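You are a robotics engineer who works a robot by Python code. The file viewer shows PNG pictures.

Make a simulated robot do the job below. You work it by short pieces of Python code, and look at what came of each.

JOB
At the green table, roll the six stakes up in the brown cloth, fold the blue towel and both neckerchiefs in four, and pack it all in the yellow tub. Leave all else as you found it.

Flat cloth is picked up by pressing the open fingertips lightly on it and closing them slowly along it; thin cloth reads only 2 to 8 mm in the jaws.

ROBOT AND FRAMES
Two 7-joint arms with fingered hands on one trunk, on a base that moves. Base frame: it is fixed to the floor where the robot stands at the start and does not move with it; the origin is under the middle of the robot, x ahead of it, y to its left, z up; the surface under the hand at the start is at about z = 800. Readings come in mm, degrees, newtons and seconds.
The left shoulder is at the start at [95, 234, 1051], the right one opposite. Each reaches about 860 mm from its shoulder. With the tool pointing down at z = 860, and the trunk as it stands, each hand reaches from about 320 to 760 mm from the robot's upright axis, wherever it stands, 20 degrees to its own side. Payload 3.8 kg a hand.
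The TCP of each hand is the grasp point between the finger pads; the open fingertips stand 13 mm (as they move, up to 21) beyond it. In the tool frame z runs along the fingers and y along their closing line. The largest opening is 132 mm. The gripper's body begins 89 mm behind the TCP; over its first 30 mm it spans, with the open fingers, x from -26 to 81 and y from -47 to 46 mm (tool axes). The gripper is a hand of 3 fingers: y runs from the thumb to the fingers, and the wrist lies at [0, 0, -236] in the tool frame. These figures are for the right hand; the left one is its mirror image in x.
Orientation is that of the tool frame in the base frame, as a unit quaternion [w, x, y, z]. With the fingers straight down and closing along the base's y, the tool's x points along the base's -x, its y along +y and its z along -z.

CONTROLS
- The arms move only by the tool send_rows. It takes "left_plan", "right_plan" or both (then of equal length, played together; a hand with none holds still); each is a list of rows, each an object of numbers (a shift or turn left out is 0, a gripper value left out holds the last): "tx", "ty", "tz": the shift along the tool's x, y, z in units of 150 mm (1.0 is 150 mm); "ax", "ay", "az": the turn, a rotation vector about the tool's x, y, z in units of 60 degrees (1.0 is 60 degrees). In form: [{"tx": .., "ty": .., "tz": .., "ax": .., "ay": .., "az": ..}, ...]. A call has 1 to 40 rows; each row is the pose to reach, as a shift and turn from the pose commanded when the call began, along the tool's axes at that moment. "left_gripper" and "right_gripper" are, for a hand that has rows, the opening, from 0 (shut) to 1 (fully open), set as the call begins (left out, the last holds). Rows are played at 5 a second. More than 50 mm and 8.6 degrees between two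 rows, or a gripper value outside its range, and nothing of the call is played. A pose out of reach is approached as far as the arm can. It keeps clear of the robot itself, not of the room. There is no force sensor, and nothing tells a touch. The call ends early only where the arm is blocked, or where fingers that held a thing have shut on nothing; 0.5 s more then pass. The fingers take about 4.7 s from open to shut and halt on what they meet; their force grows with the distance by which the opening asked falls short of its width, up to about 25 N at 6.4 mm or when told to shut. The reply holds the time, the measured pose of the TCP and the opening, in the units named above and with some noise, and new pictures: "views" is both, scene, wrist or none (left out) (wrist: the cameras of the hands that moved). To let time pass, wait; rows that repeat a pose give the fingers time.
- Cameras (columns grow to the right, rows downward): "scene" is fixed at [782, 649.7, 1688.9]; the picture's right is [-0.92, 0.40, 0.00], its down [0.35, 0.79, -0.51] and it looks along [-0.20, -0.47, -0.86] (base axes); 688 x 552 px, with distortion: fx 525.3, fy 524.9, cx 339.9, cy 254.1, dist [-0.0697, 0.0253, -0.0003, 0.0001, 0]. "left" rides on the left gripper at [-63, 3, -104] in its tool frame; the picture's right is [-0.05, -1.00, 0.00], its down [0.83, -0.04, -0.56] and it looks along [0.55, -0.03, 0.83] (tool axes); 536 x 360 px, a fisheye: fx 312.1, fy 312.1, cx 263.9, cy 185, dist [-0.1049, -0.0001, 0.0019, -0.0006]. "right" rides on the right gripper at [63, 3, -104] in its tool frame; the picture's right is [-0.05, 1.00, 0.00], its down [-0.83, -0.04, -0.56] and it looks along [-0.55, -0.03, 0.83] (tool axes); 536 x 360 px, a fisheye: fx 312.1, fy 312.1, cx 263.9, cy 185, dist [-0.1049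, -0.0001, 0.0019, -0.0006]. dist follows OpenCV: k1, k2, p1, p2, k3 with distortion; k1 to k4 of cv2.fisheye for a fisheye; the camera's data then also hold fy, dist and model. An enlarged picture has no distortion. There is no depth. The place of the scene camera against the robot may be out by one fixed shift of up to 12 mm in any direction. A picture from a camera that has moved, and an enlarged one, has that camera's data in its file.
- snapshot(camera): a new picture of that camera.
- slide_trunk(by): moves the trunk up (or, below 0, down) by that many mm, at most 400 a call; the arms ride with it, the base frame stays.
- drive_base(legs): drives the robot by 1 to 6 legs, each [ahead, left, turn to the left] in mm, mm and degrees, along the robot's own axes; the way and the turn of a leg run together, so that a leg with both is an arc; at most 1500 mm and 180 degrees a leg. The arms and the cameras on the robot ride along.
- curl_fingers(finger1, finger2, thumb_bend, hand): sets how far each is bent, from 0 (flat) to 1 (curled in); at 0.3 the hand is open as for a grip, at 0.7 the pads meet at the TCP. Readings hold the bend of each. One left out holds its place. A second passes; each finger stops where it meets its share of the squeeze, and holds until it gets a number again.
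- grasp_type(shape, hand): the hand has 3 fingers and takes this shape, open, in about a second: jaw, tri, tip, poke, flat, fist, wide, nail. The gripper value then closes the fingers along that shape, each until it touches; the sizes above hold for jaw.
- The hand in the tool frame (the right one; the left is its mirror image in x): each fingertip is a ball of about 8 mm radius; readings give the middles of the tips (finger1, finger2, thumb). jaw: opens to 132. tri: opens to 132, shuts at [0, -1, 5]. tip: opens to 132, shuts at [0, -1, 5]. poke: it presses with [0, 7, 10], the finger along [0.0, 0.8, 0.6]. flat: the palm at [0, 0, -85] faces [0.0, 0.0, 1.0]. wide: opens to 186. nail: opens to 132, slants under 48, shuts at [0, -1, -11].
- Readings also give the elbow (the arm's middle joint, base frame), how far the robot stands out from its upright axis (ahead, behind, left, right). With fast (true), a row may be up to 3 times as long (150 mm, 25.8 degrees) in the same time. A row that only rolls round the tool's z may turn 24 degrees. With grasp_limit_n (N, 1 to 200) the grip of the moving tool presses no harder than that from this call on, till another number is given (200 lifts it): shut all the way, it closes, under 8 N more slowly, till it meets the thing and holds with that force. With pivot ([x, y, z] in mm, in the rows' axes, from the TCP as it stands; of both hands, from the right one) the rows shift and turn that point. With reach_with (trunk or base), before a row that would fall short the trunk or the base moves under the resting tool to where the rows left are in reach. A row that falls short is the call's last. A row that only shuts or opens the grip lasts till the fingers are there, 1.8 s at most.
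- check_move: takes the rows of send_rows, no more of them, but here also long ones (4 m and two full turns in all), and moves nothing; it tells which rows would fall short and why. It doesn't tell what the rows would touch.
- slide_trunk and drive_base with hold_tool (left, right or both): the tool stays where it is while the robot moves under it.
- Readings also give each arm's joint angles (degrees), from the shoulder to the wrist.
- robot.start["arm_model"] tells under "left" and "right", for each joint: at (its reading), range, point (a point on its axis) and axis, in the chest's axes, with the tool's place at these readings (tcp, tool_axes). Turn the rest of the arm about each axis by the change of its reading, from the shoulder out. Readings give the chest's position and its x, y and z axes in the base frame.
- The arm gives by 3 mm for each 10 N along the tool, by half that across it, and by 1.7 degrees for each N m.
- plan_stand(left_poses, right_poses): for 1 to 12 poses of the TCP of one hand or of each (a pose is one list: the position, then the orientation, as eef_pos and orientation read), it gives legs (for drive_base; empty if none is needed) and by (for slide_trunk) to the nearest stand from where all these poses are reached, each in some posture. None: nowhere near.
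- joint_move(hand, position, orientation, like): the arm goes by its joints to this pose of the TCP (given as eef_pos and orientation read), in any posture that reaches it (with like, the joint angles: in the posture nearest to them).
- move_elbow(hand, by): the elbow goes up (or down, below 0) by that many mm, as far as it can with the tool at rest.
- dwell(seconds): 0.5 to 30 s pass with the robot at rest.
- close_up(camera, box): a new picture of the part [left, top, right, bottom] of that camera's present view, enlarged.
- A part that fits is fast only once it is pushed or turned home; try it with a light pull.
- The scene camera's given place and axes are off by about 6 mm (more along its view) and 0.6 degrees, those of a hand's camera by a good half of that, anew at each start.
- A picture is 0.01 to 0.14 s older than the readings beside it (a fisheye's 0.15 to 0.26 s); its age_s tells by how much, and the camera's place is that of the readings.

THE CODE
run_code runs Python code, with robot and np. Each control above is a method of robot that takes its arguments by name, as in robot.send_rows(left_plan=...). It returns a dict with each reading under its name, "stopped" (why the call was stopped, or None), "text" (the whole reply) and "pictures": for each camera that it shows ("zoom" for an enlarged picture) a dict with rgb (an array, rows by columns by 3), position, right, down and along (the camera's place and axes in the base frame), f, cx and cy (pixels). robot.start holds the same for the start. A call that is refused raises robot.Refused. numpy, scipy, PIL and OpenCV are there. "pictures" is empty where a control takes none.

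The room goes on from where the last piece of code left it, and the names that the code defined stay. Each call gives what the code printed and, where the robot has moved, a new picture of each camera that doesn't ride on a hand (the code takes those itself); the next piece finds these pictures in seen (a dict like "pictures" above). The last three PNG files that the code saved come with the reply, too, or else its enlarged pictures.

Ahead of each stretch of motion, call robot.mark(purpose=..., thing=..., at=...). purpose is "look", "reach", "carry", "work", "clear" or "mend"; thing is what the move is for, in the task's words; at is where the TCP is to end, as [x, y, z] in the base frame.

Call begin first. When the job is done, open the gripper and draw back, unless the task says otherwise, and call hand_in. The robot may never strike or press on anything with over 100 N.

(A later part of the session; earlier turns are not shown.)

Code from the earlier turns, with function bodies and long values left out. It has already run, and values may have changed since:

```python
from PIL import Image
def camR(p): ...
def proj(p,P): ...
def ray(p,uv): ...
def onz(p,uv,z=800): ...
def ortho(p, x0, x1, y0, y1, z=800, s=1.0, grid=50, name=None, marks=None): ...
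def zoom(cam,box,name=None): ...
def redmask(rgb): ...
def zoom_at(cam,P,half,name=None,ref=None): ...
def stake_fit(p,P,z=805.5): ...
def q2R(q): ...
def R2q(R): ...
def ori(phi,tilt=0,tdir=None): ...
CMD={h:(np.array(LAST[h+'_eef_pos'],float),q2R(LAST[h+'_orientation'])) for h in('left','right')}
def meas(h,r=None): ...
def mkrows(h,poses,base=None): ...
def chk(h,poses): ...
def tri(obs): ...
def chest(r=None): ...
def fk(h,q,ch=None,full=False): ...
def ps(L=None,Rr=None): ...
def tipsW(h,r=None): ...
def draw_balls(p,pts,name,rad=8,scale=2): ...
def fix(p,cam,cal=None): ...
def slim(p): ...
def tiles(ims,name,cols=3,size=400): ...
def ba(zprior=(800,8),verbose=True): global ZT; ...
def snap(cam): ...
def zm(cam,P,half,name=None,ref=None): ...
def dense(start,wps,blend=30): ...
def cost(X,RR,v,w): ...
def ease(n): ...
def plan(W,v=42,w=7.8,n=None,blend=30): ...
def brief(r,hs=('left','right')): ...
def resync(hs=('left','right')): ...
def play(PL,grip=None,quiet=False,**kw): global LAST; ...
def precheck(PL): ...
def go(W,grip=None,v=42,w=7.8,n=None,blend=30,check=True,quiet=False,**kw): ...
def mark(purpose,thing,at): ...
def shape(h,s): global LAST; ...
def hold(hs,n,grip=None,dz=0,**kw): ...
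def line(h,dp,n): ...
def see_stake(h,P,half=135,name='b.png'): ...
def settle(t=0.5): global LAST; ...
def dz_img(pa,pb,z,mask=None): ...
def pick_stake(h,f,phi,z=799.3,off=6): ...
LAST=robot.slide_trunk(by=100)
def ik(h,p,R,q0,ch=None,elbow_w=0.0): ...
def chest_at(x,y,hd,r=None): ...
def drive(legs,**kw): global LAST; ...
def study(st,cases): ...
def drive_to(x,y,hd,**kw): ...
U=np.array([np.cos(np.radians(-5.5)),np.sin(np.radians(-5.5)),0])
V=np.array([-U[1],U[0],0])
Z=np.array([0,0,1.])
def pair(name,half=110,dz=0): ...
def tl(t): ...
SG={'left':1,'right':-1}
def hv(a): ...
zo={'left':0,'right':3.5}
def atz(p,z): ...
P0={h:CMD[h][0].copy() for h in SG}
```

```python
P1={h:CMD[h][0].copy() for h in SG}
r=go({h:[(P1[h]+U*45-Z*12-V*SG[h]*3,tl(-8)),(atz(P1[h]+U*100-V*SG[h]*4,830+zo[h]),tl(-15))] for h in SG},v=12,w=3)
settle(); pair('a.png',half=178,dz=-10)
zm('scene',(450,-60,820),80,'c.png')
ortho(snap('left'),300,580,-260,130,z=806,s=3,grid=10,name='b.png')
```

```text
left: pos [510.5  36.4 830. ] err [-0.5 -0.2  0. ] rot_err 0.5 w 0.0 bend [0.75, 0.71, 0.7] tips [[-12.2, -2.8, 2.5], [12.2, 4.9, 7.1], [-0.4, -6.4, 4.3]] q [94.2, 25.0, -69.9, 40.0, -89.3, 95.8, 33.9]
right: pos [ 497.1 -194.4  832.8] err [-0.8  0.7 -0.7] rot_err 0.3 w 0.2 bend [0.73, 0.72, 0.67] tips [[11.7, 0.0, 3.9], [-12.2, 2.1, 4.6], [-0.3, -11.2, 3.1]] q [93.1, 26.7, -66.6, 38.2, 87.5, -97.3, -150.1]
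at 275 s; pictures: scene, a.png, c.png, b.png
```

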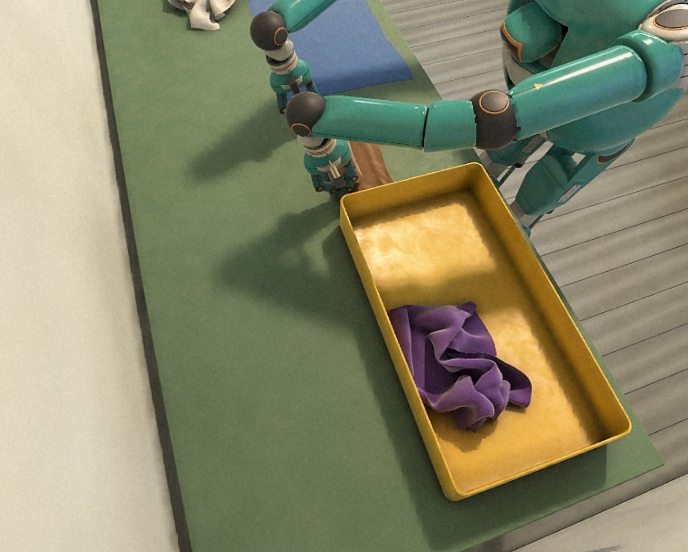

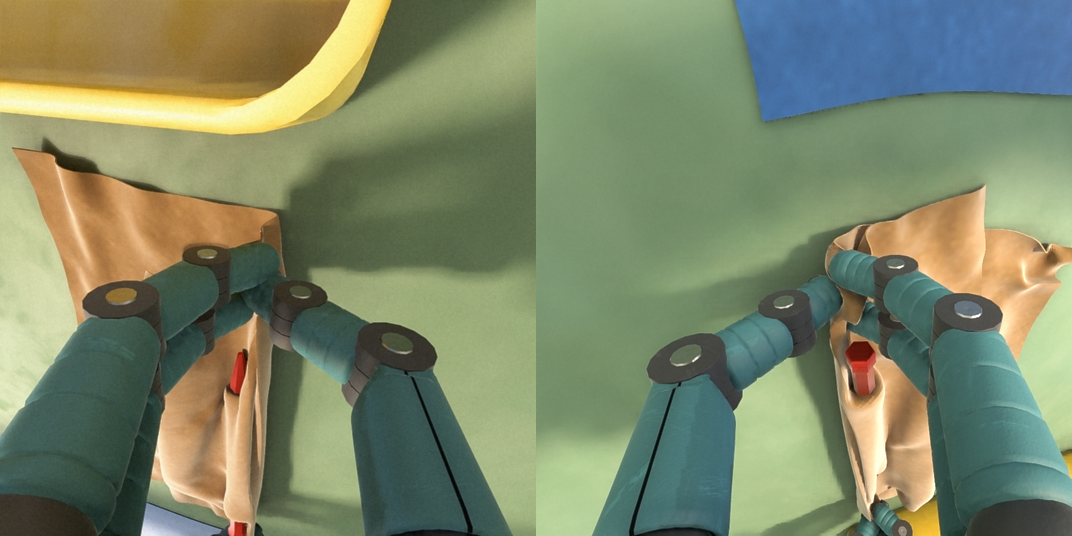

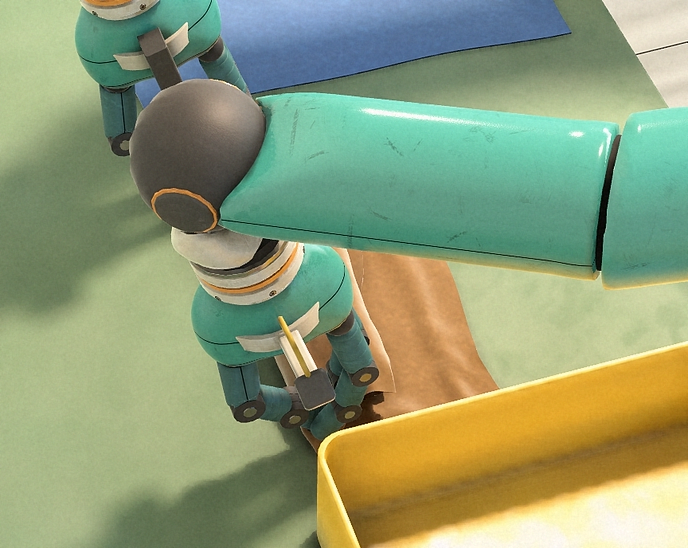

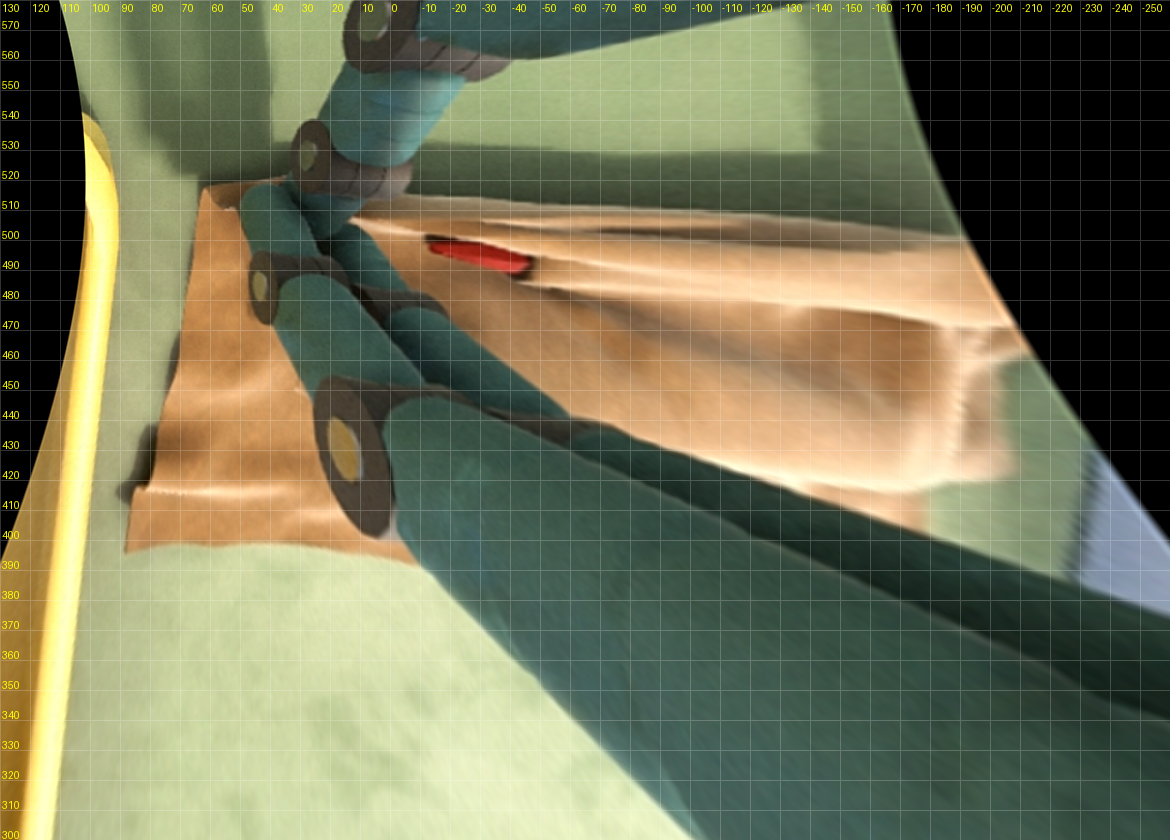

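```python
P2={h:CMD[h][0].copy() for h in SG}
r=go({h:[(atz(P2[h]+U*12,820+zo[h]),tl(-4))] for h in SG},v=8,w=4,quiet=True)
P2={h:CMD[h][0].copy() for h in SG}
r=play({'right':[(P2['right']+Z*z,tl(-4)) for z in (0,0,1,3,8,16)]},{'right':22},quiet=True)
r=go({'right':[(P2['right']+Z*45,tl(0)),(P2['right']+Z*55+V*30-U*8,tl(0))]},v=22)
settle(); brief(LAST)
a=zm('right',(495,-150,815),150,'a.png')
ortho(a,400,580,-240,-20,z=815,s=5,grid=10,name='b.png',marks=list(tipsW('right')))
b=zm('scene',(470,-90,820),60,'c.png')
```

```text
right: pos [ 504.8 -165.4  877.9] err [ 0.1  0.2 -0.6] rot_err 0.3 w 21.8 bend [0.63, 0.63, 0.64] tips [[12.6, 18.6, 5.4], [-12.3, 19.0, 4.8], [0.4, -19.5, 3.8]] q [93.5, 36.6, -66.6, 66.9, 82.1, -90.2, -131.3]
left: pos [522.6  34.9 819.4] err [-0.3 -0.6 -0.6] rot_err 0.4 w 0.0 bend [0.75, 0.71, 0.7] tips [[-12.2, -2.8, 2.5], [12.2, 4.9, 7.1], [-0.4, -6.4, 4.3]] q [91.3, 32.1, -70.9, 57.3, -95.2, 86.2, 43.6]
right: pos [ 504.5 -165.4  878.2] err [-0.2  0.2 -0.3] rot_err 0.3 w 21.8 bend [0.63, 0.63, 0.64] tips [[12.6, 18.6, 5.4], [-12.3, 19.0, 4.8], [0.4, -19.5, 3.8]] q [93.5, 36.6, -66.5, 67.0, 82.1, -90.2, -131.3]
at 281 s; pictures: scene, a.png, b.png, c.png
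```

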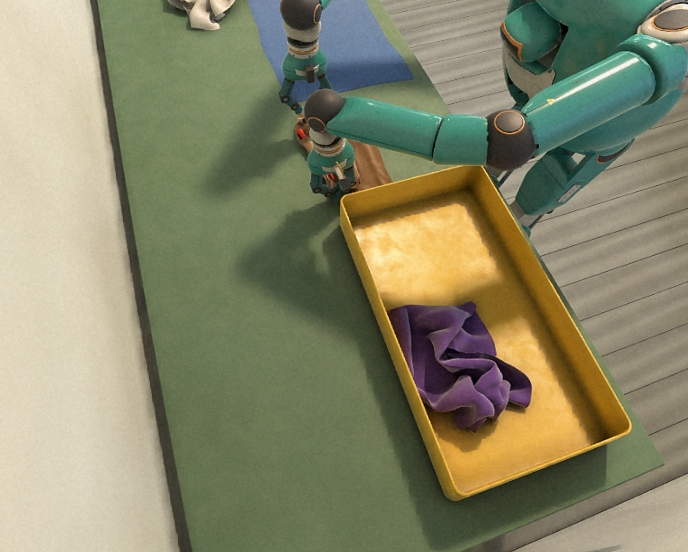

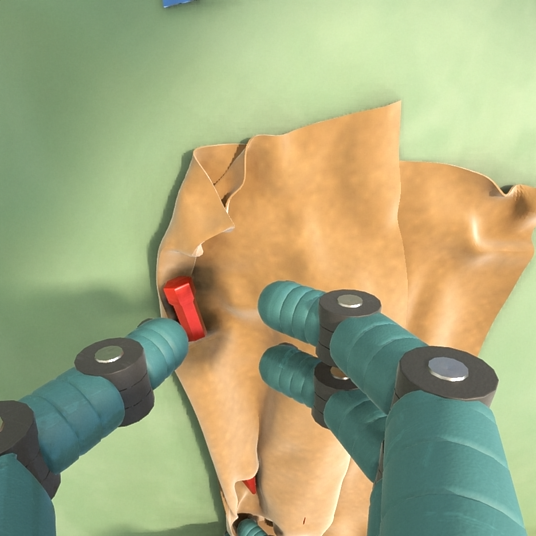

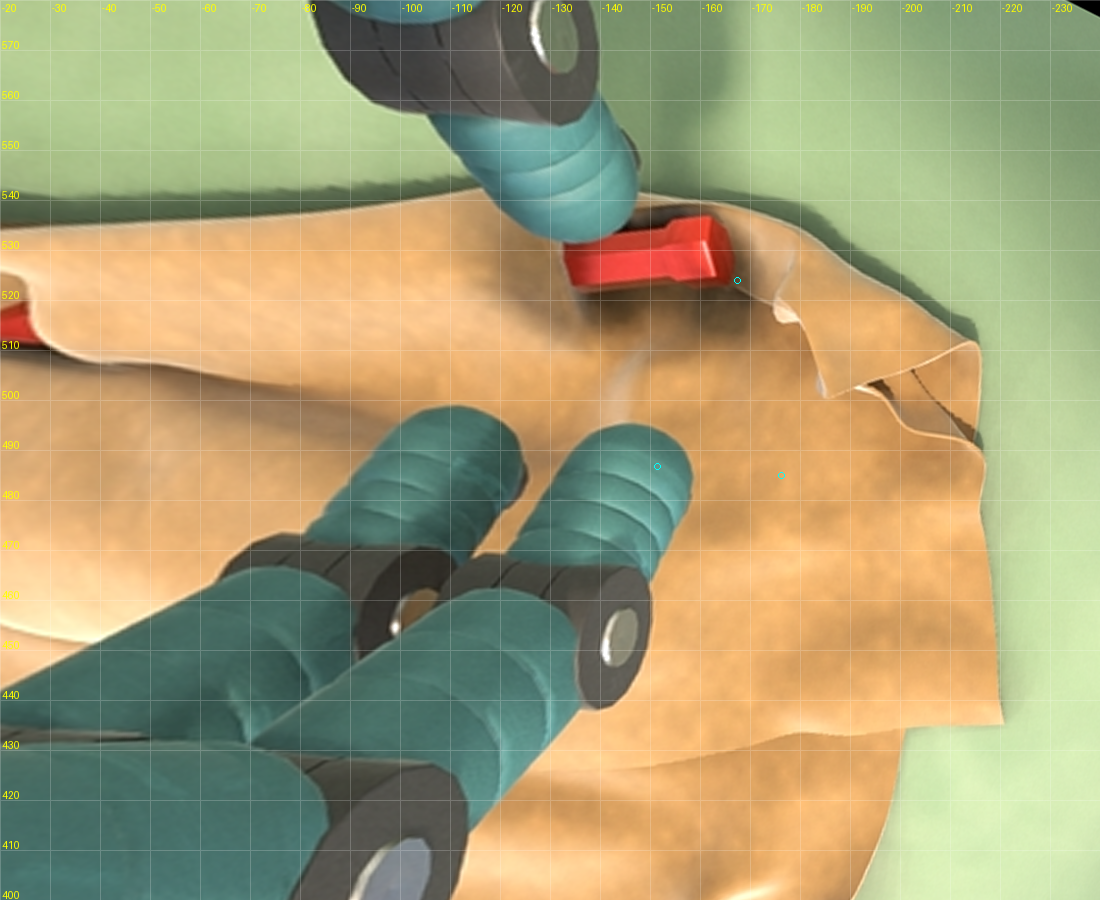

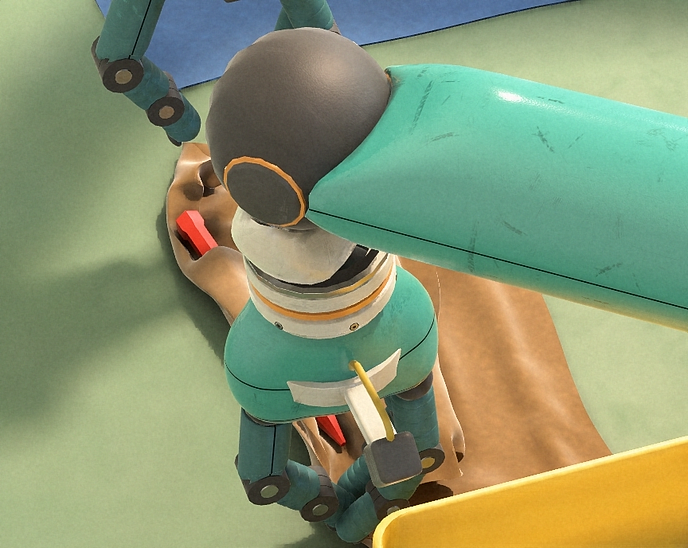

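```python
a=zm('right',(528,-150,818),55); b=zm('scene',(528,-150,818),22); c=zm('left',(515,-20,815),80); d=zm('scene',(515,-5,815),22)
W=Image.new('RGB',(1376,1100))
for i,p in enumerate([a,b,c,d]): W.paste(Image.fromarray(p['rgb']),((i%2)*688,(i//2)*550))
W.save('a.png')
```

```text
at 281 s; pictures: a.png
```

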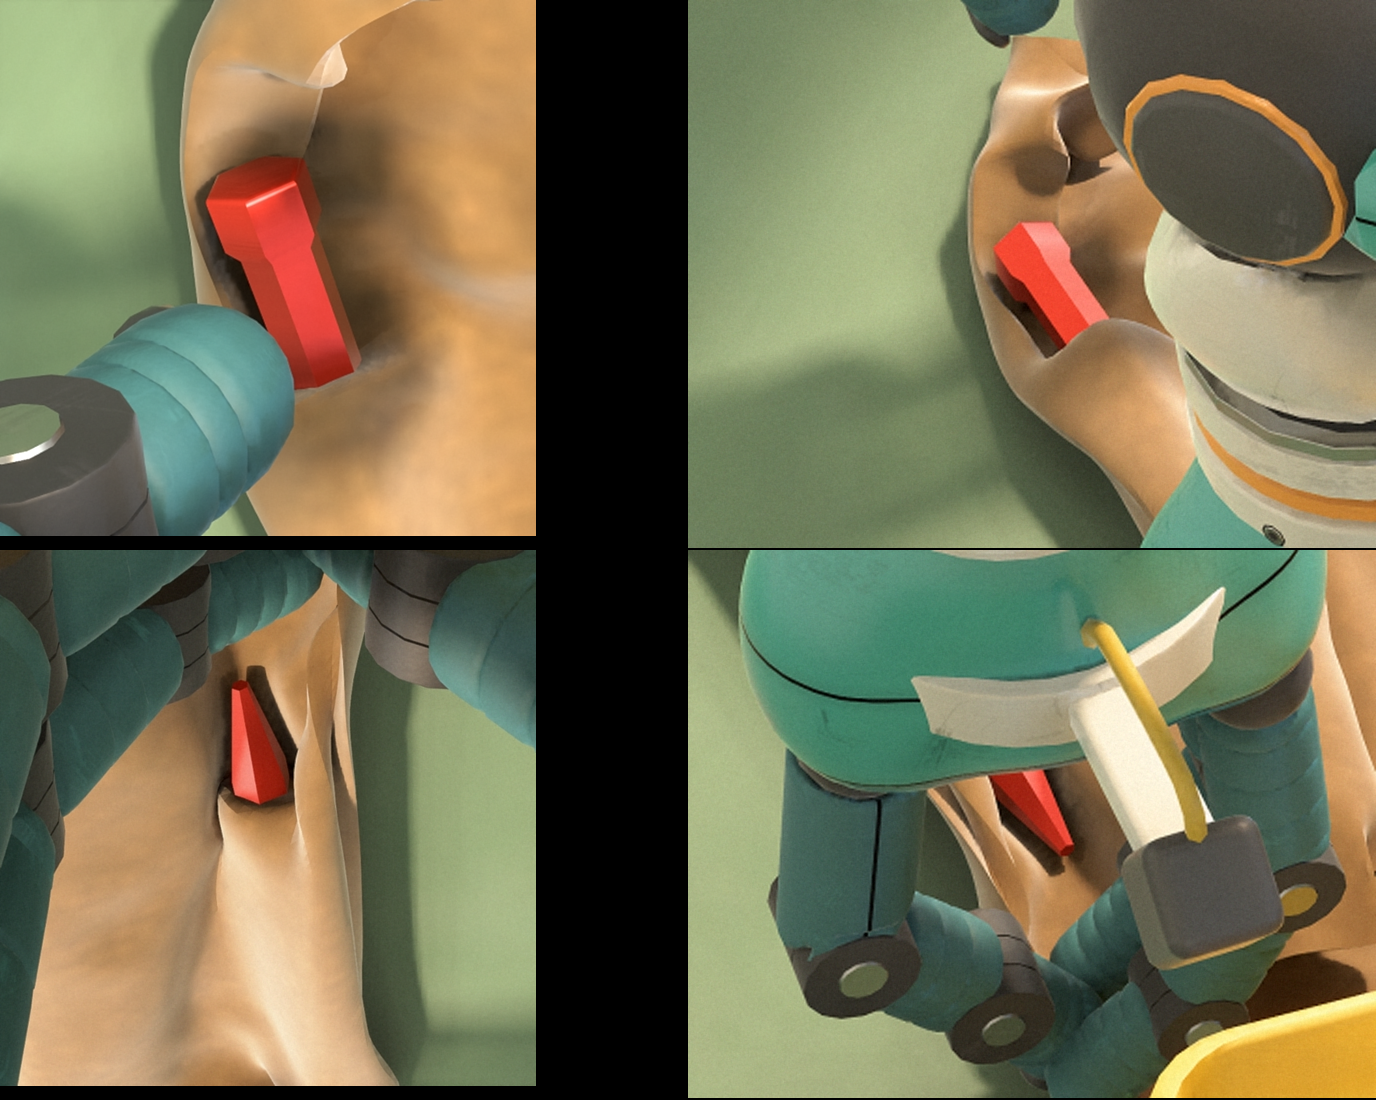

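```python
print(tri([(a,(246,206)),(b,(336,223))]),tri([(a,(297,181)),(b,(367,223))]),tri([(a,(207,203)),(b,(307,245))]))
print(tri([(c,(239,135)),(d,(381,300))]))
for z in (812,816,820,824,828):
    Q=onz(a,[(207,203),(321,208),(262,186),(325,378)],z); print(z,Q[2],Q[3],np.linalg.norm(Q[0]-Q[1]),abs(Q[0,0]-Q[1,0]))
```

```text
(array([ 528.1, -162.5,  821.4]), [2.043877784600666, 2.0438777846005083]) (array([ 521.9, -163.4,  817.8]), [2.046038091440874, 2.046038091440865]) (array([ 533.9, -162.4,  818.4]), [1.8277650350948702, 1.8277650350947334])
(array([505.8, -14.2, 795.4]), [0.3687531551164258, 0.36875315511636986])
812 [ 529.7 -161.7  812. ] [ 527.5 -132.   812. ] 14.897680281842307 14.640094443618068
816 [ 528.7 -163.3  816. ] [ 526.6 -134.3  816. ] 14.546602802371499 14.295087210327893
820 [ 527.8 -164.9  820. ] [ 525.7 -136.6  820. ] 14.195525322900691 13.950079977037717
824 [ 526.9 -166.6  824. ] [ 524.8 -138.9  824. ] 13.844447843429995 13.605072743747655
828 [ 525.9 -168.2  828. ] [ 523.9 -141.3  828. ] 13.493370363959299 13.260065510457594
at 281 s; pictures: none, as the robot has not moved
```

```python
mark('mend','stake',[528,-153,820])
r=go({'right':[((528,-153,850),ori(185.5)),((528,-153,836),ori(185.5))]},grip={'right':18},v=20)
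settle()
a2=zm('right',(528,-155,818),90); draw_balls(a2,tipsW('right'),'a.png',scale=1)
ortho(a2,490,570,-190,-110,z=815,s=8,grid=10,name='b.png',marks=list(tipsW('right')))
print(tipsW('right'))
```

```text
right: pos [ 528.1 -153.2  835.3] err [ 0.1 -0.2 -0.7] rot_err 0.3 w 17.6 bend [0.65, 0.64, 0.64] tips [[11.8, 17.4, 5.2], [-11.9, 17.1, 6.0], [0.2, -17.6, 3.3]] q [92.8, 28.8, -68.2, 53.2, 80.3, -86.0, -148.4]
[[ 511.9 -166.5  830.4]
 [ 509.9 -142.9  829.6]
 [ 545.6 -151.6  832.1]]
at 283 s; pictures: scene, a.png, b.png
```

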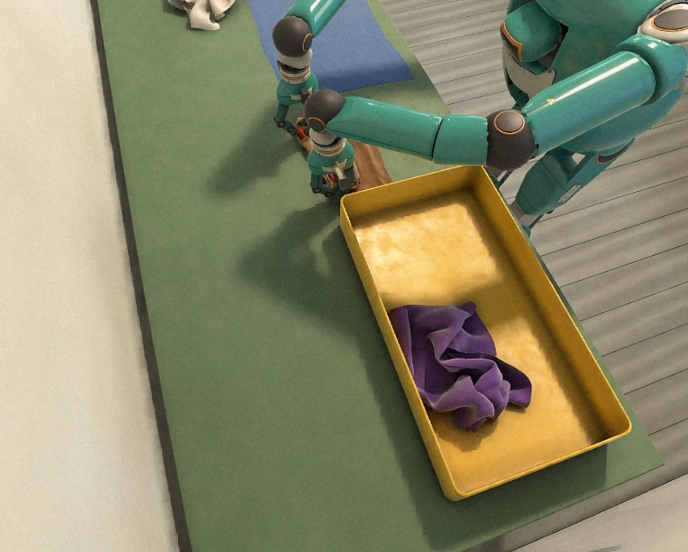

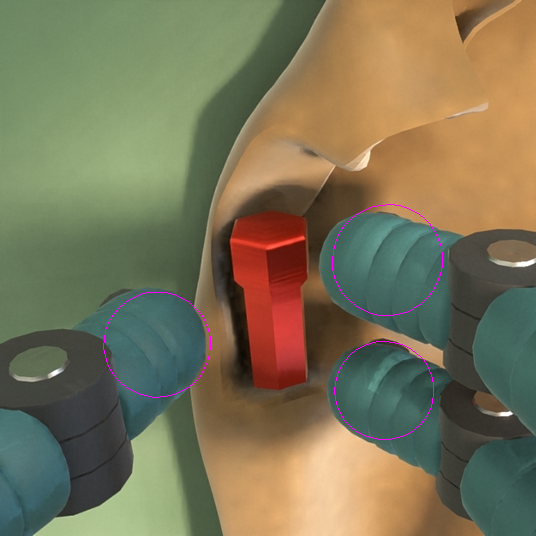

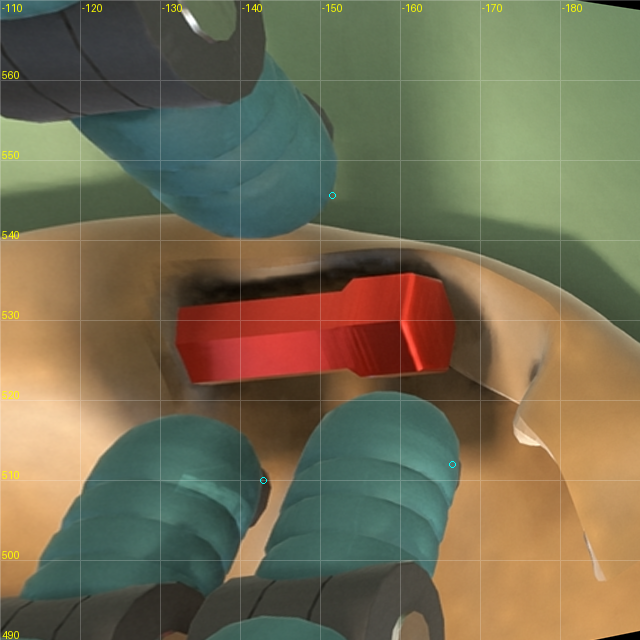

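```python
r=go({'right':[((526.5,-150.5,820),ori(185.5))]},v=8)
r=hold(['right'],5,{'right':0},grasp_limit_n=9)
settle(); draw_balls(zm('right',tipsW('right').mean(0),90),[],'a.png',scale=1)
AX=hv(-84.5)
r=play({'right':line('right',AX*45+Z*7,9)})
settle(); draw_balls(zm('right',tipsW('right').mean(0),150),[],'b.png',scale=1)
zm('scene',(520,-110,820),50,'c.png'); brief(LAST)
```

```text
right: pos [ 526.9 -151.1  819.5] err [ 0.4 -0.6 -0.5] rot_err 0.3 w 17.6 bend [0.65, 0.64, 0.64] tips [[11.8, 17.4, 5.2], [-11.9, 17.1, 6.0], [0.2, -17.6, 3.3]] q [91.6, 27.9, -68.5, 52.5, 79.4, -84.7, -148.3]
right: pos [ 526.6 -150.9  820.8] err [ 0.1 -0.4  0.8] rot_err 0.3 w 7.7 bend [0.68, 0.68, 0.68] tips [[11.5, 11.8, 5.1], [-12.6, 12.0, 5.0], [-0.5, -10.8, 3.2]] q [91.7, 28.0, -68.5, 52.5, 79.4, -84.7, -148.3]
right: pos [ 530.9 -195.6  826.5] err [ 0.1 -0.3 -0.5] rot_err 0.3 w 1.6 bend [0.71, 0.71, 0.72] tips [[11.8, 6.9, 4.1], [-12.6, 6.3, 3.9], [0.4, -4.7, 2.1]] q [90.5, 32.9, -67.2, 54.0, 79.8, -85.3, -152.0]
left: pos [522.5  35.  819.5] err [-0.4 -0.5 -0.5] rot_err 0.4 w 0.0 bend [0.75, 0.71, 0.7] tips [[-12.2, -2.8, 2.5], [12.2, 4.9, 7.1], [-0.4, -6.4, 4.3]] q [91.3, 32.1, -70.9, 57.3, -95.2, 86.1, 43.6]
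right: pos [ 530.7 -195.5  826.7] err [-0.1 -0.2 -0.3] rot_err 0.3 w 0.2 bend [0.71, 0.71, 0.72] tips [[11.8, 6.4, 4.2], [-12.2, 5.6, 4.3], [0.4, -4.7, 2.1]] q [90.5, 32.9, -67.2, 54.0, 79.8, -85.3, -152.0]
at 289 s; pictures: scene, a.png, b.png, c.png
```

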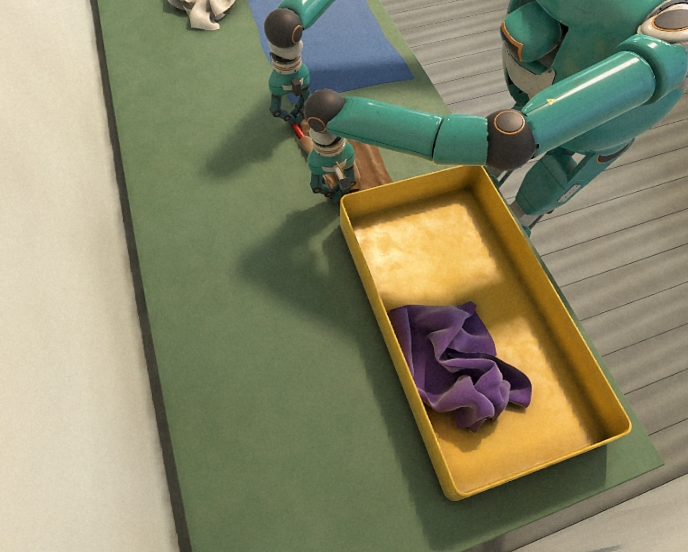

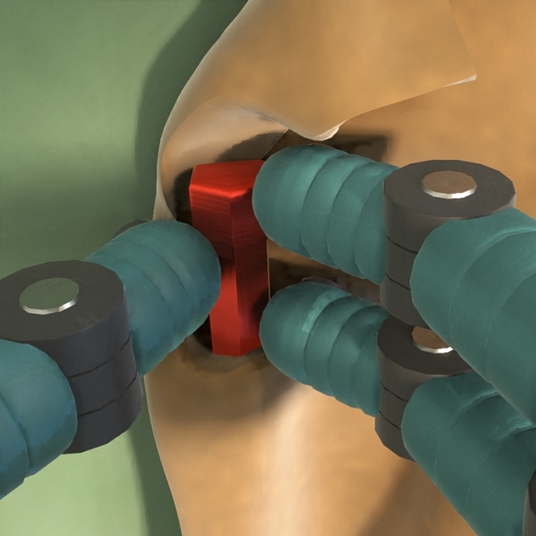

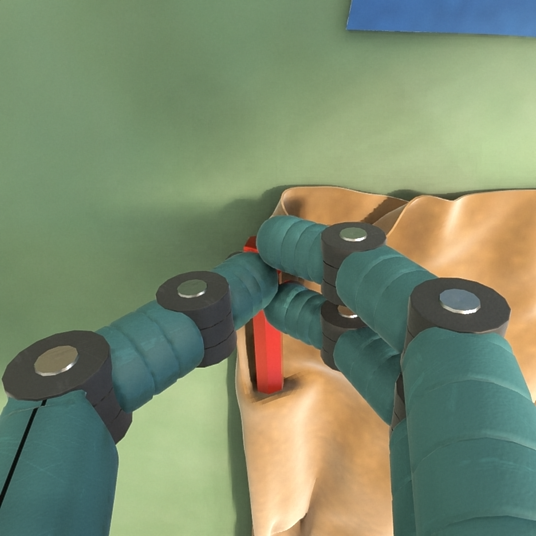

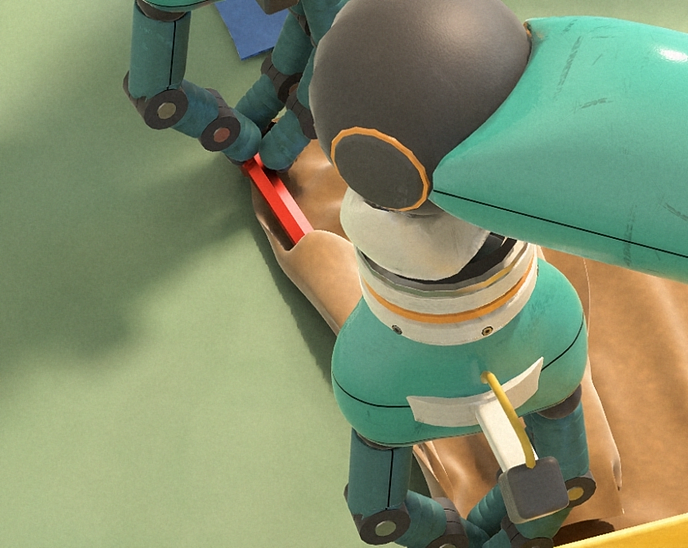

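```python
r=go({'right':[((530,-182,832),ori(185.5))]},grip={'right':18},n=4)
settle()
a2=zm('right',(530,-175,815),110); b2=zm('scene',(530,-175,815),22)
W=Image.new('RGB',(1230,550)); W.paste(Image.fromarray(a2['rgb']),(0,0)); W.paste(Image.fromarray(b2['rgb']),(540,0)); W.save('a.png')
ortho(a2,490,570,-225,-115,z=812,s=8,grid=10,name='b.png',marks=list(tipsW('right')))
print(tipsW('right'))
```

```text
right: pos [ 529.9 -181.7  831.8] err [-0.1  0.3 -0.2] rot_err 0.3 w 18.4 bend [0.65, 0.65, 0.64] tips [[12.0, 16.6, 5.3], [-12.1, 16.4, 5.0], [0.8, -18.2, 4.1]] q [91.2, 31.8, -67.0, 54.3, 79.6, -86.0, -150.6]
[[ 514.4 -195.6  826.4]
 [ 512.3 -171.6  826.7]
 [ 548.  -181.2  827.4]]
at 291 s; pictures: scene, a.png, b.png
```

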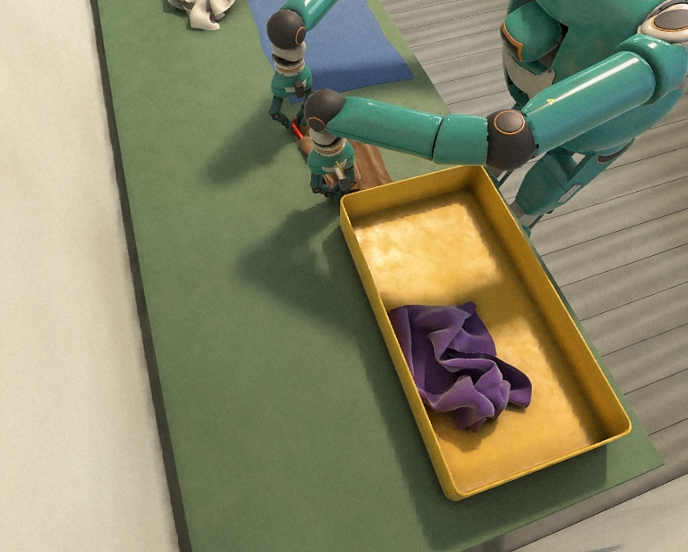

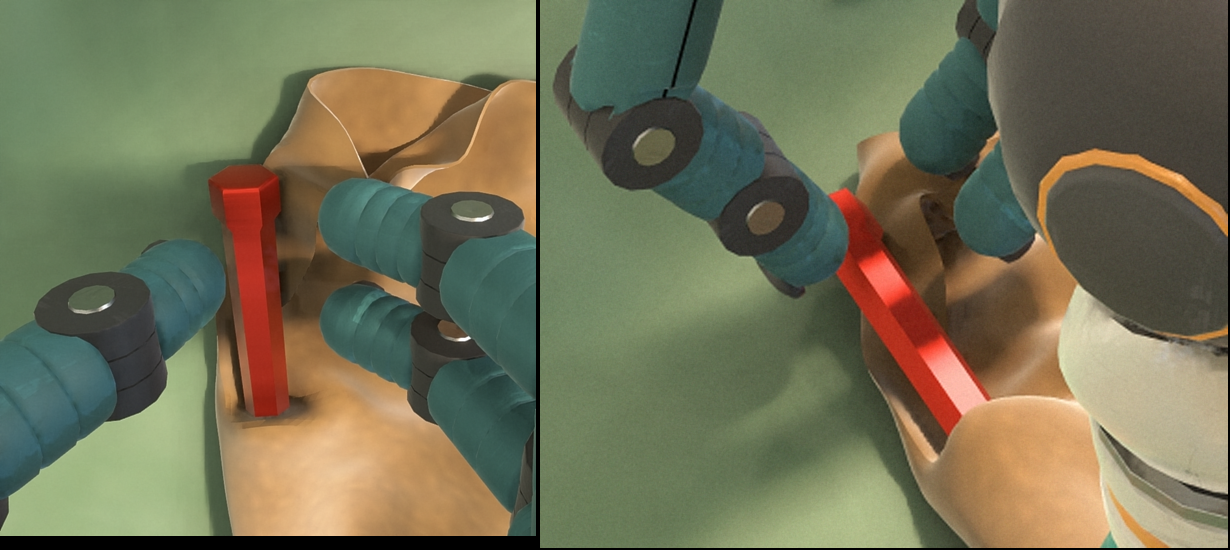

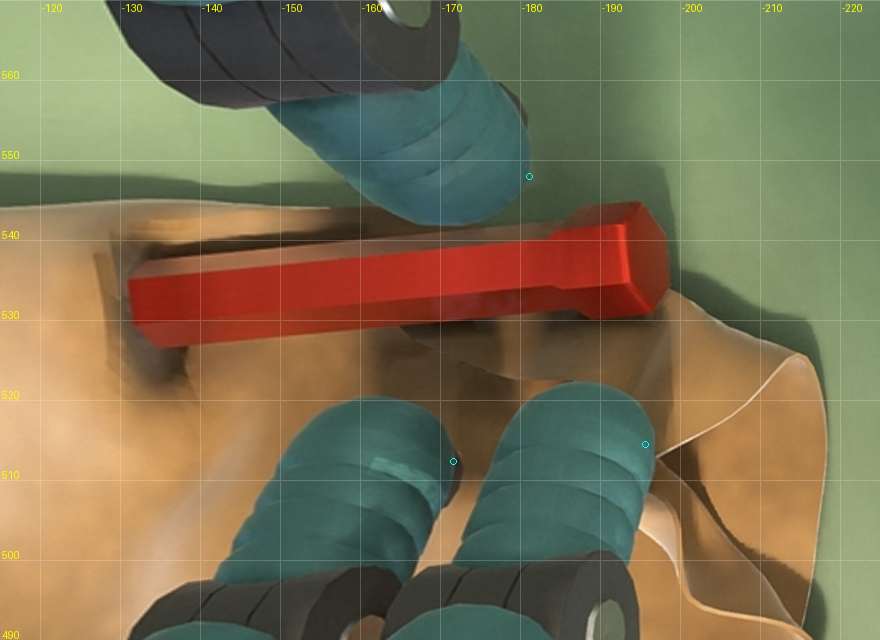

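```python
r=go({'right':[((533.5,-168,830),ori(185.5)),((533.5,-168,816),ori(185.5))]},v=10)
r=hold(['right'],5,{'right':0},grasp_limit_n=9)
r=play({'right':line('right',AX*25+Z*3,6)})
settle(); draw_balls(zm('right',tipsW('right').mean(0),130),[],'a.png',scale=1)
if LAST['right_width']>5:
    r=play({'right':line('right',AX*115+Z*6,14)})
    settle(); draw_balls(zm('right',tipsW('right').mean(0),178),[],'b.png',scale=1)
zm('scene',(520,-170,820),60,'c.png'); brief(LAST)
```

```text
right: pos [ 533.5 -167.8  817.3] err [0.  0.2 1.3] rot_err 0.3 w 18.7 bend [0.65, 0.65, 0.64] tips [[12.0, 16.6, 5.3], [-12.1, 16.4, 5.0], [0.8, -18.2, 4.1]] q [91.8, 28.7, -69.4, 50.2, 80.6, -83.7, -151.2]
right: pos [ 533.6 -167.5  817.6] err [0.1 0.5 1.6] rot_err 0.0 w 7.7 bend [0.68, 0.68, 0.68] tips [[12.7, 11.8, 4.8], [-11.5, 11.5, 4.7], [-0.1, -13.5, 4.0]] q [91.8, 28.9, -69.3, 50.5, 80.6, -83.6, -151.1]
right: pos [ 536.3 -193.2  818.7] err [ 0.4 -0.3 -0.3] rot_err 0.2 w 7.4 bend [0.68, 0.68, 0.68] tips [[12.7, 11.8, 4.8], [-11.5, 11.5, 4.7], [-0.1, -13.5, 4.0]] q [91.0, 31.4, -68.7, 51.0, 80.6, -83.8, -153.3]
right: pos [ 547.  -307.9  824. ] err [ 0.1 -0.5 -1. ] rot_err 0.2 w 7.4 bend [0.68, 0.68, 0.68] tips [[12.7, 11.8, 4.8], [-11.5, 11.5, 4.7], [-0.1, -13.5, 4.0]] q [88.6, 39.4, -65.7, 45.2, 81.4, -83.9, -167.5]
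left: pos [522.8  35.1 819.6] err [-0.1 -0.4 -0.4] rot_err 0.4 w 0.0 bend [0.75, 0.71, 0.7] tips [[-12.2, -2.8, 2.5], [12.2, 4.9, 7.1], [-0.4, -6.4, 4.3]] q [91.4, 32.2, -70.9, 57.4, -95.2, 86.2, 43.6]
right: pos [ 547.  -307.3  824.2] err [ 0.1  0.1 -0.8] rot_err 0.2 w 7.4 bend [0.68, 0.68, 0.68] tips [[12.7, 11.8, 4.8], [-11.5, 11.5, 4.7], [-0.1, -13.5, 4.0]] q [88.7, 39.4, -65.7, 45.3, 81.3, -83.9, -167.4]
at 300 s; pictures: scene, a.png, b.png, c.png
```

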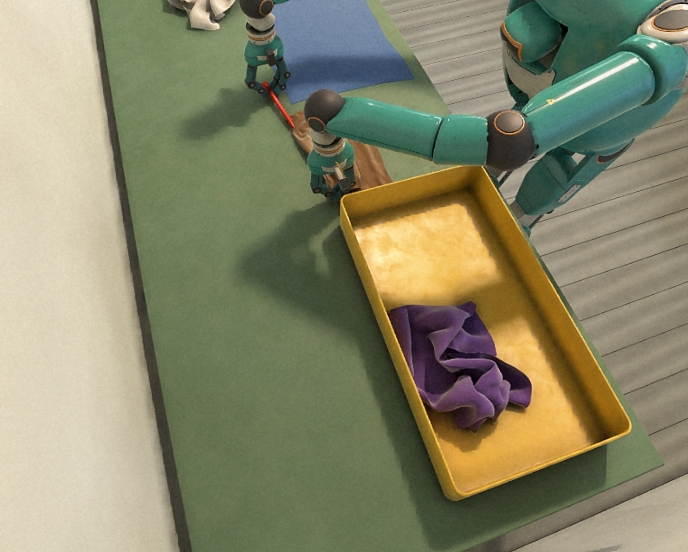

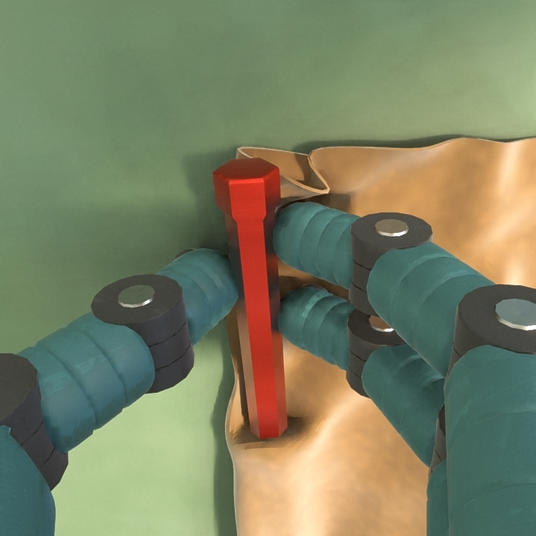

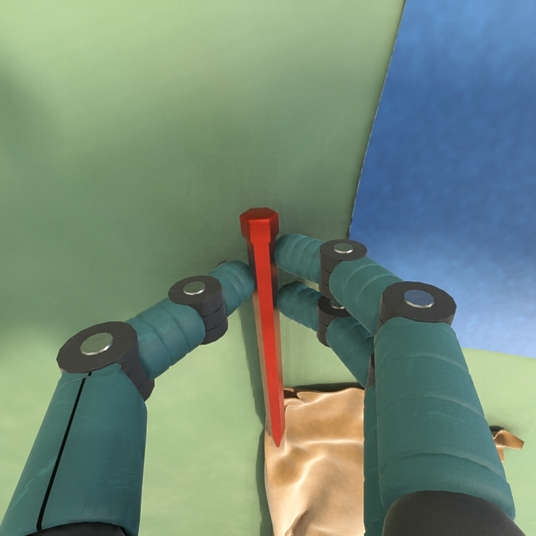

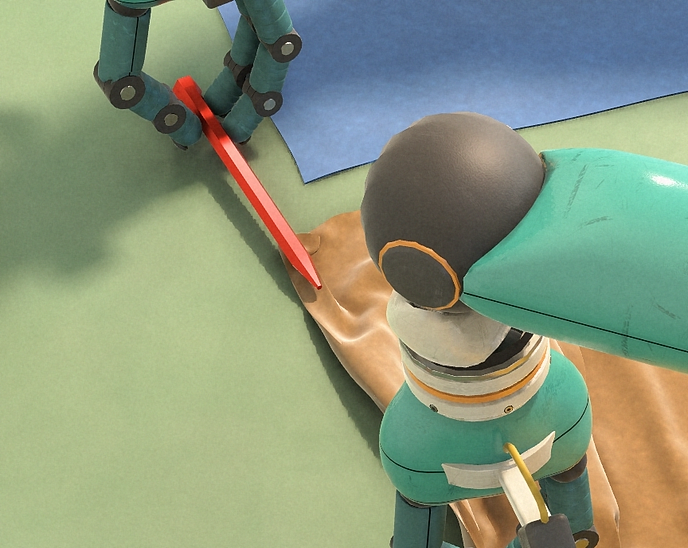

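```python
r=go({'right':[((555,-385,826),ori(172)),((556,-392,816.5),ori(170))]},v=18,w=5)
P2={h:CMD[h][0].copy() for h in SG}
r=play({h:[(P2[h]+Z*z,CMD[h][1]) for z in (0,0,0,1,4,12)] for h in SG},{'left':27,'right':27},quiet=True)
r=go({'left':[(P2['left']+Z*50,tl(0)),((440,75,930),tl(0))],'right':[(P2['right']+Z*50,tl(0)),((420,-215,930),tl(0))]},v=36)
settle(); pair('a.png',half=178,dz=-100)
zm('scene',(450,-70,815),70,'c.png')
ortho(zm('right',(440,-90,808),175),320,580,-260,130,z=808,s=3,grid=10,name='b.png')
```

```text
right: pos [ 555.8 -390.7  817.7] err [-0.2  1.3  1.2] rot_err 0.2 w 7.4 bend [0.68, 0.68, 0.68] tips [[12.7, 11.8, 4.8], [-11.5, 11.5, 4.7], [-0.1, -13.5, 4.0]] q [89.2, 37.6, -63.3, 25.4, 81.0, -82.4, -170.2]
left: pos [440.2  74.6 929.4] err [ 0.2 -0.4 -0.6] rot_err 0.2 w 27.7 bend [0.62, 0.62, 0.61] tips [[-11.6, 20.8, 4.8], [11.9, 21.0, 4.8], [0.3, -23.1, 3.5]] q [93.4, 52.9, -65.5, 96.9, -90.9, 93.1, 64.0]
right: pos [ 419.7 -215.3  929.8] err [-0.3 -0.3 -0.2] rot_err 0.1 w 25.6 bend [0.62, 0.62, 0.63] tips [[11.5, 21.4, 4.7], [-11.5, 20.9, 5.8], [0.1, -22.1, 4.0]] q [91.2, 55.2, -63.1, 96.1, 88.3, -94.2, -119.9]
at 307 s; pictures: scene, a.png, c.png, b.png
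```

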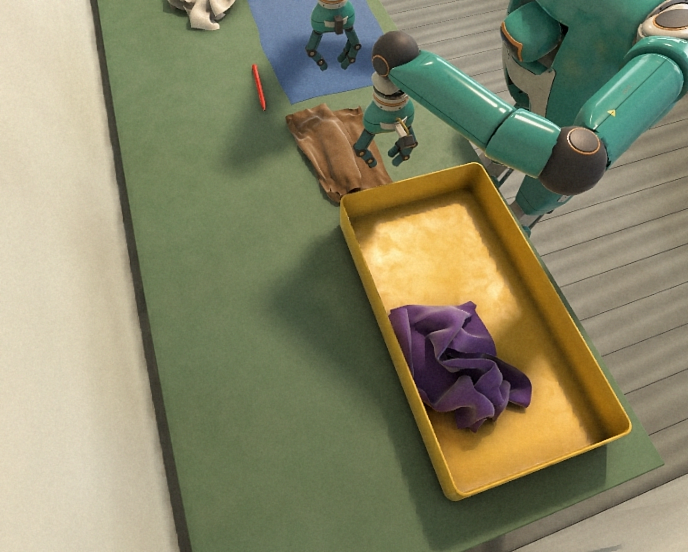

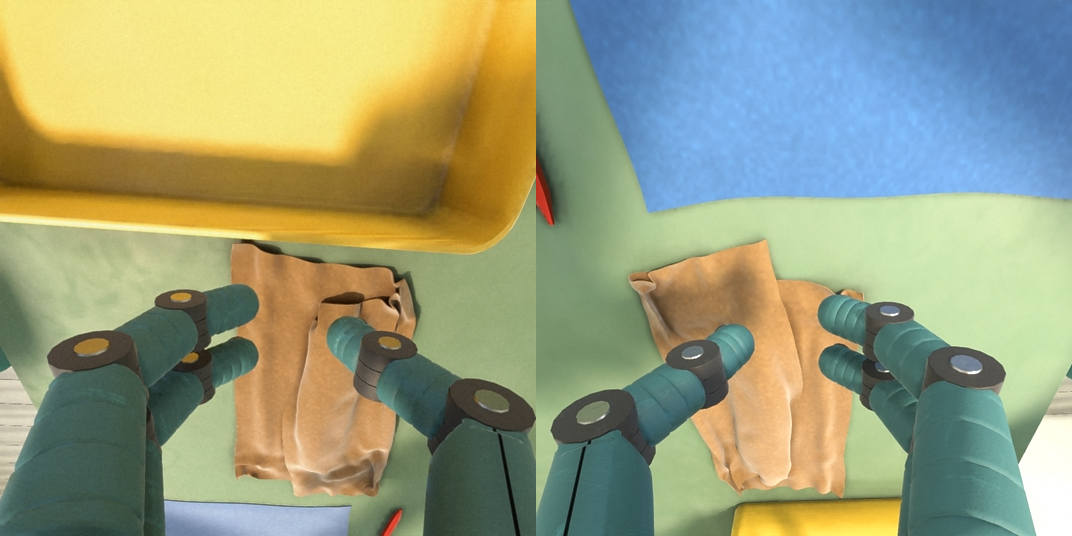

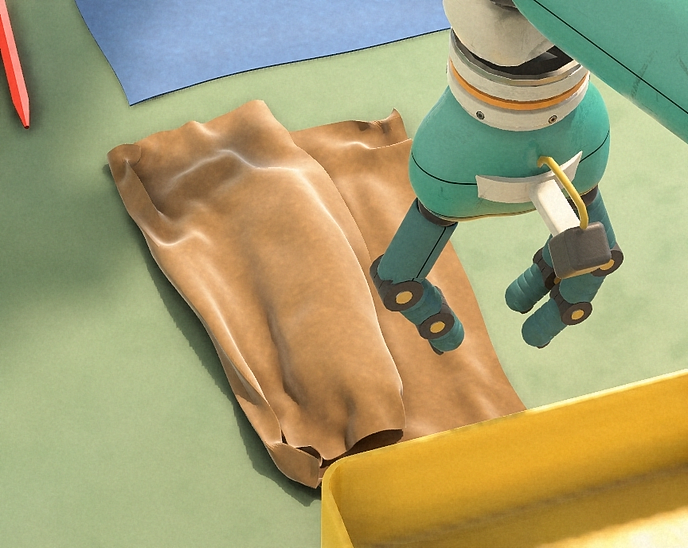

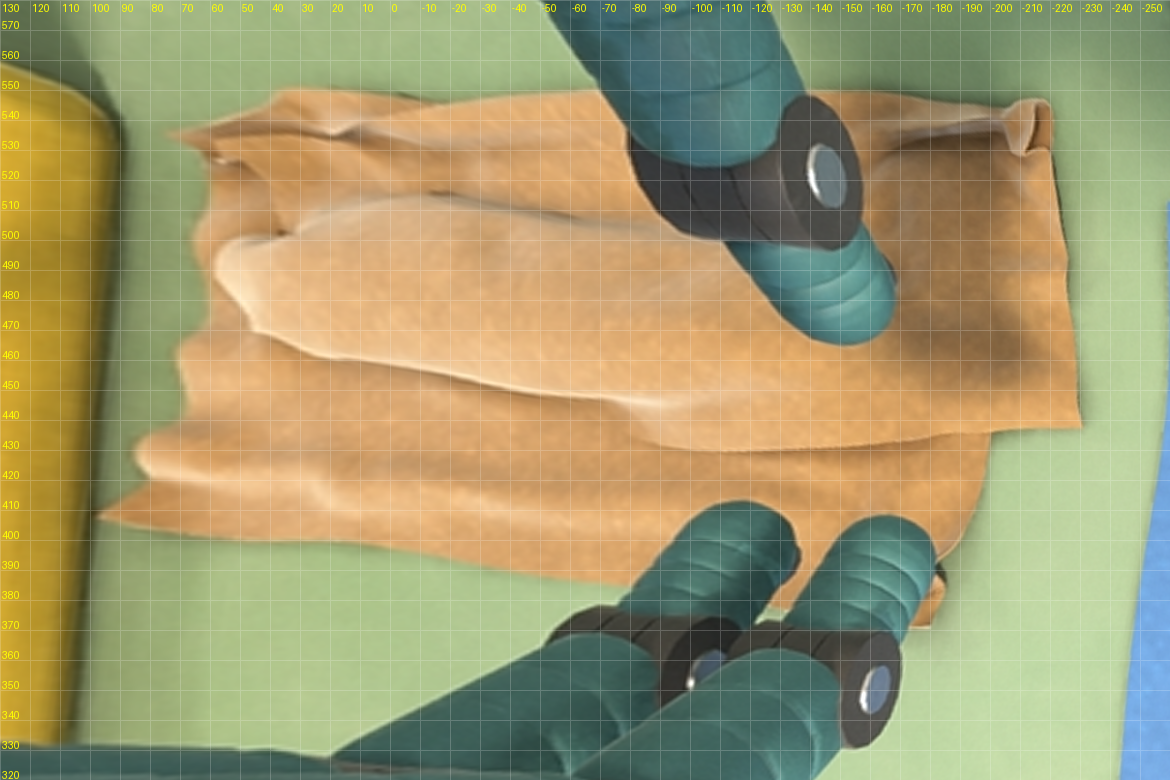

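```python
a=zm('left',(485,25,812),85,'a.png'); b=zm('scene',(485,25,815),30,'c.png')
ortho(a,420,560,-40,100,z=812,s=6,grid=10,name='b.png')
```

```text
at 307 s; pictures: a.png, c.png, b.png
```

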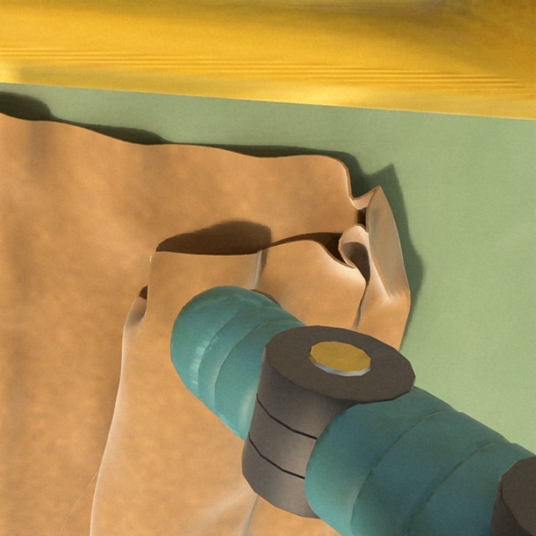

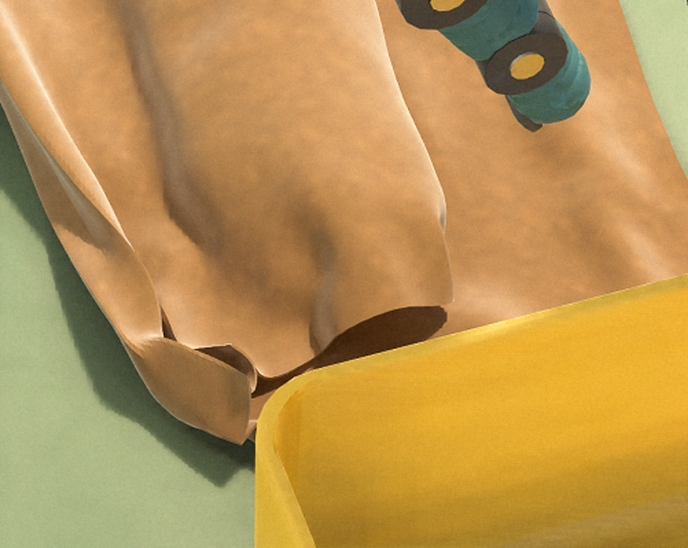

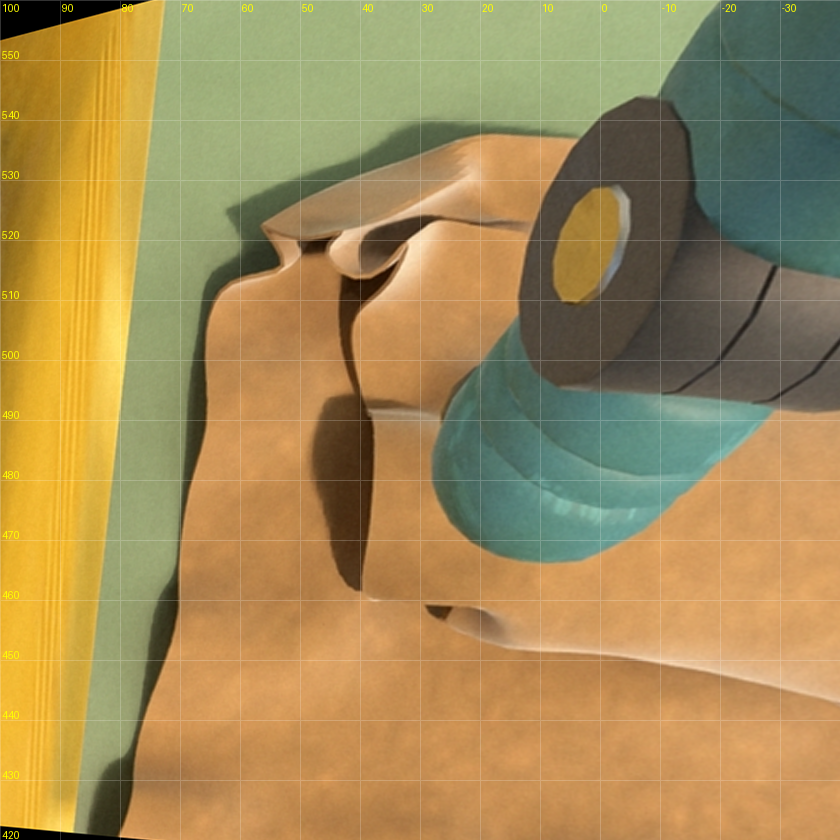

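```python
mark('mend','brown cloth',[470,-90,815])
drive_to(40,-18,-5.5)
r=go({'left':[((477,31,875),tl(0))],'right':[((461,-213,878),tl(0))]},grip={'left':32,'right':26},n=7)
settle()
ortho(snap('left'),420,560,-40,100,z=810,s=5,grid=10,name='a.png',marks=list(tipsW('left')))
ortho(snap('right'),400,560,-280,-140,z=806,s=5,grid=10,name='b.png',marks=list(tipsW('right')))
```

```text
base [37.7, -18.4, -5.2] None 309.2
left: pos [550.5  67.2 929.7] err [0. 0. 0.] rot_err 0.0 w 27.7 bend [0.62, 0.62, 0.61] tips [[-11.6, 20.8, 4.8], [11.9, 21.0, 4.8], [0.3, -23.1, 3.5]] q [93.4, 52.9, -65.5, 96.9, -90.8, 93.1, 64.0]
right: pos [ 531.9 -222.9  929.8] err [0. 0. 0.] rot_err 0.0 w 25.6 bend [0.62, 0.62, 0.63] tips [[11.5, 21.4, 4.7], [-11.5, 20.9, 5.8], [0.1, -22.1, 4.0]] q [91.1, 55.1, -63.1, 96.0, 88.3, -94.2, -120.0]
left: pos [477.8  30.2 874.5] err [ 0.8 -0.8 -0.5] rot_err 0.2 w 32.2 bend [0.6, 0.6, 0.6] tips [[-12.1, 24.0, 4.3], [11.8, 24.1, 5.0], [-0.3, -24.8, 3.7]] q [88.6, 49.2, -68.7, 110.0, -97.0, 89.5, 78.8]
right: pos [ 462.  -213.2  877.8] err [ 1.  -0.2 -0.2] rot_err 0.2 w 25.6 bend [0.62, 0.62, 0.63] tips [[11.5, 21.4, 4.7], [-11.5, 20.9, 5.8], [0.1, -22.1, 4.0]] q [83.5, 58.7, -64.4, 112.9, 83.5, -89.9, -108.0]
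at 312 s; pictures: scene, a.png, b.png
```

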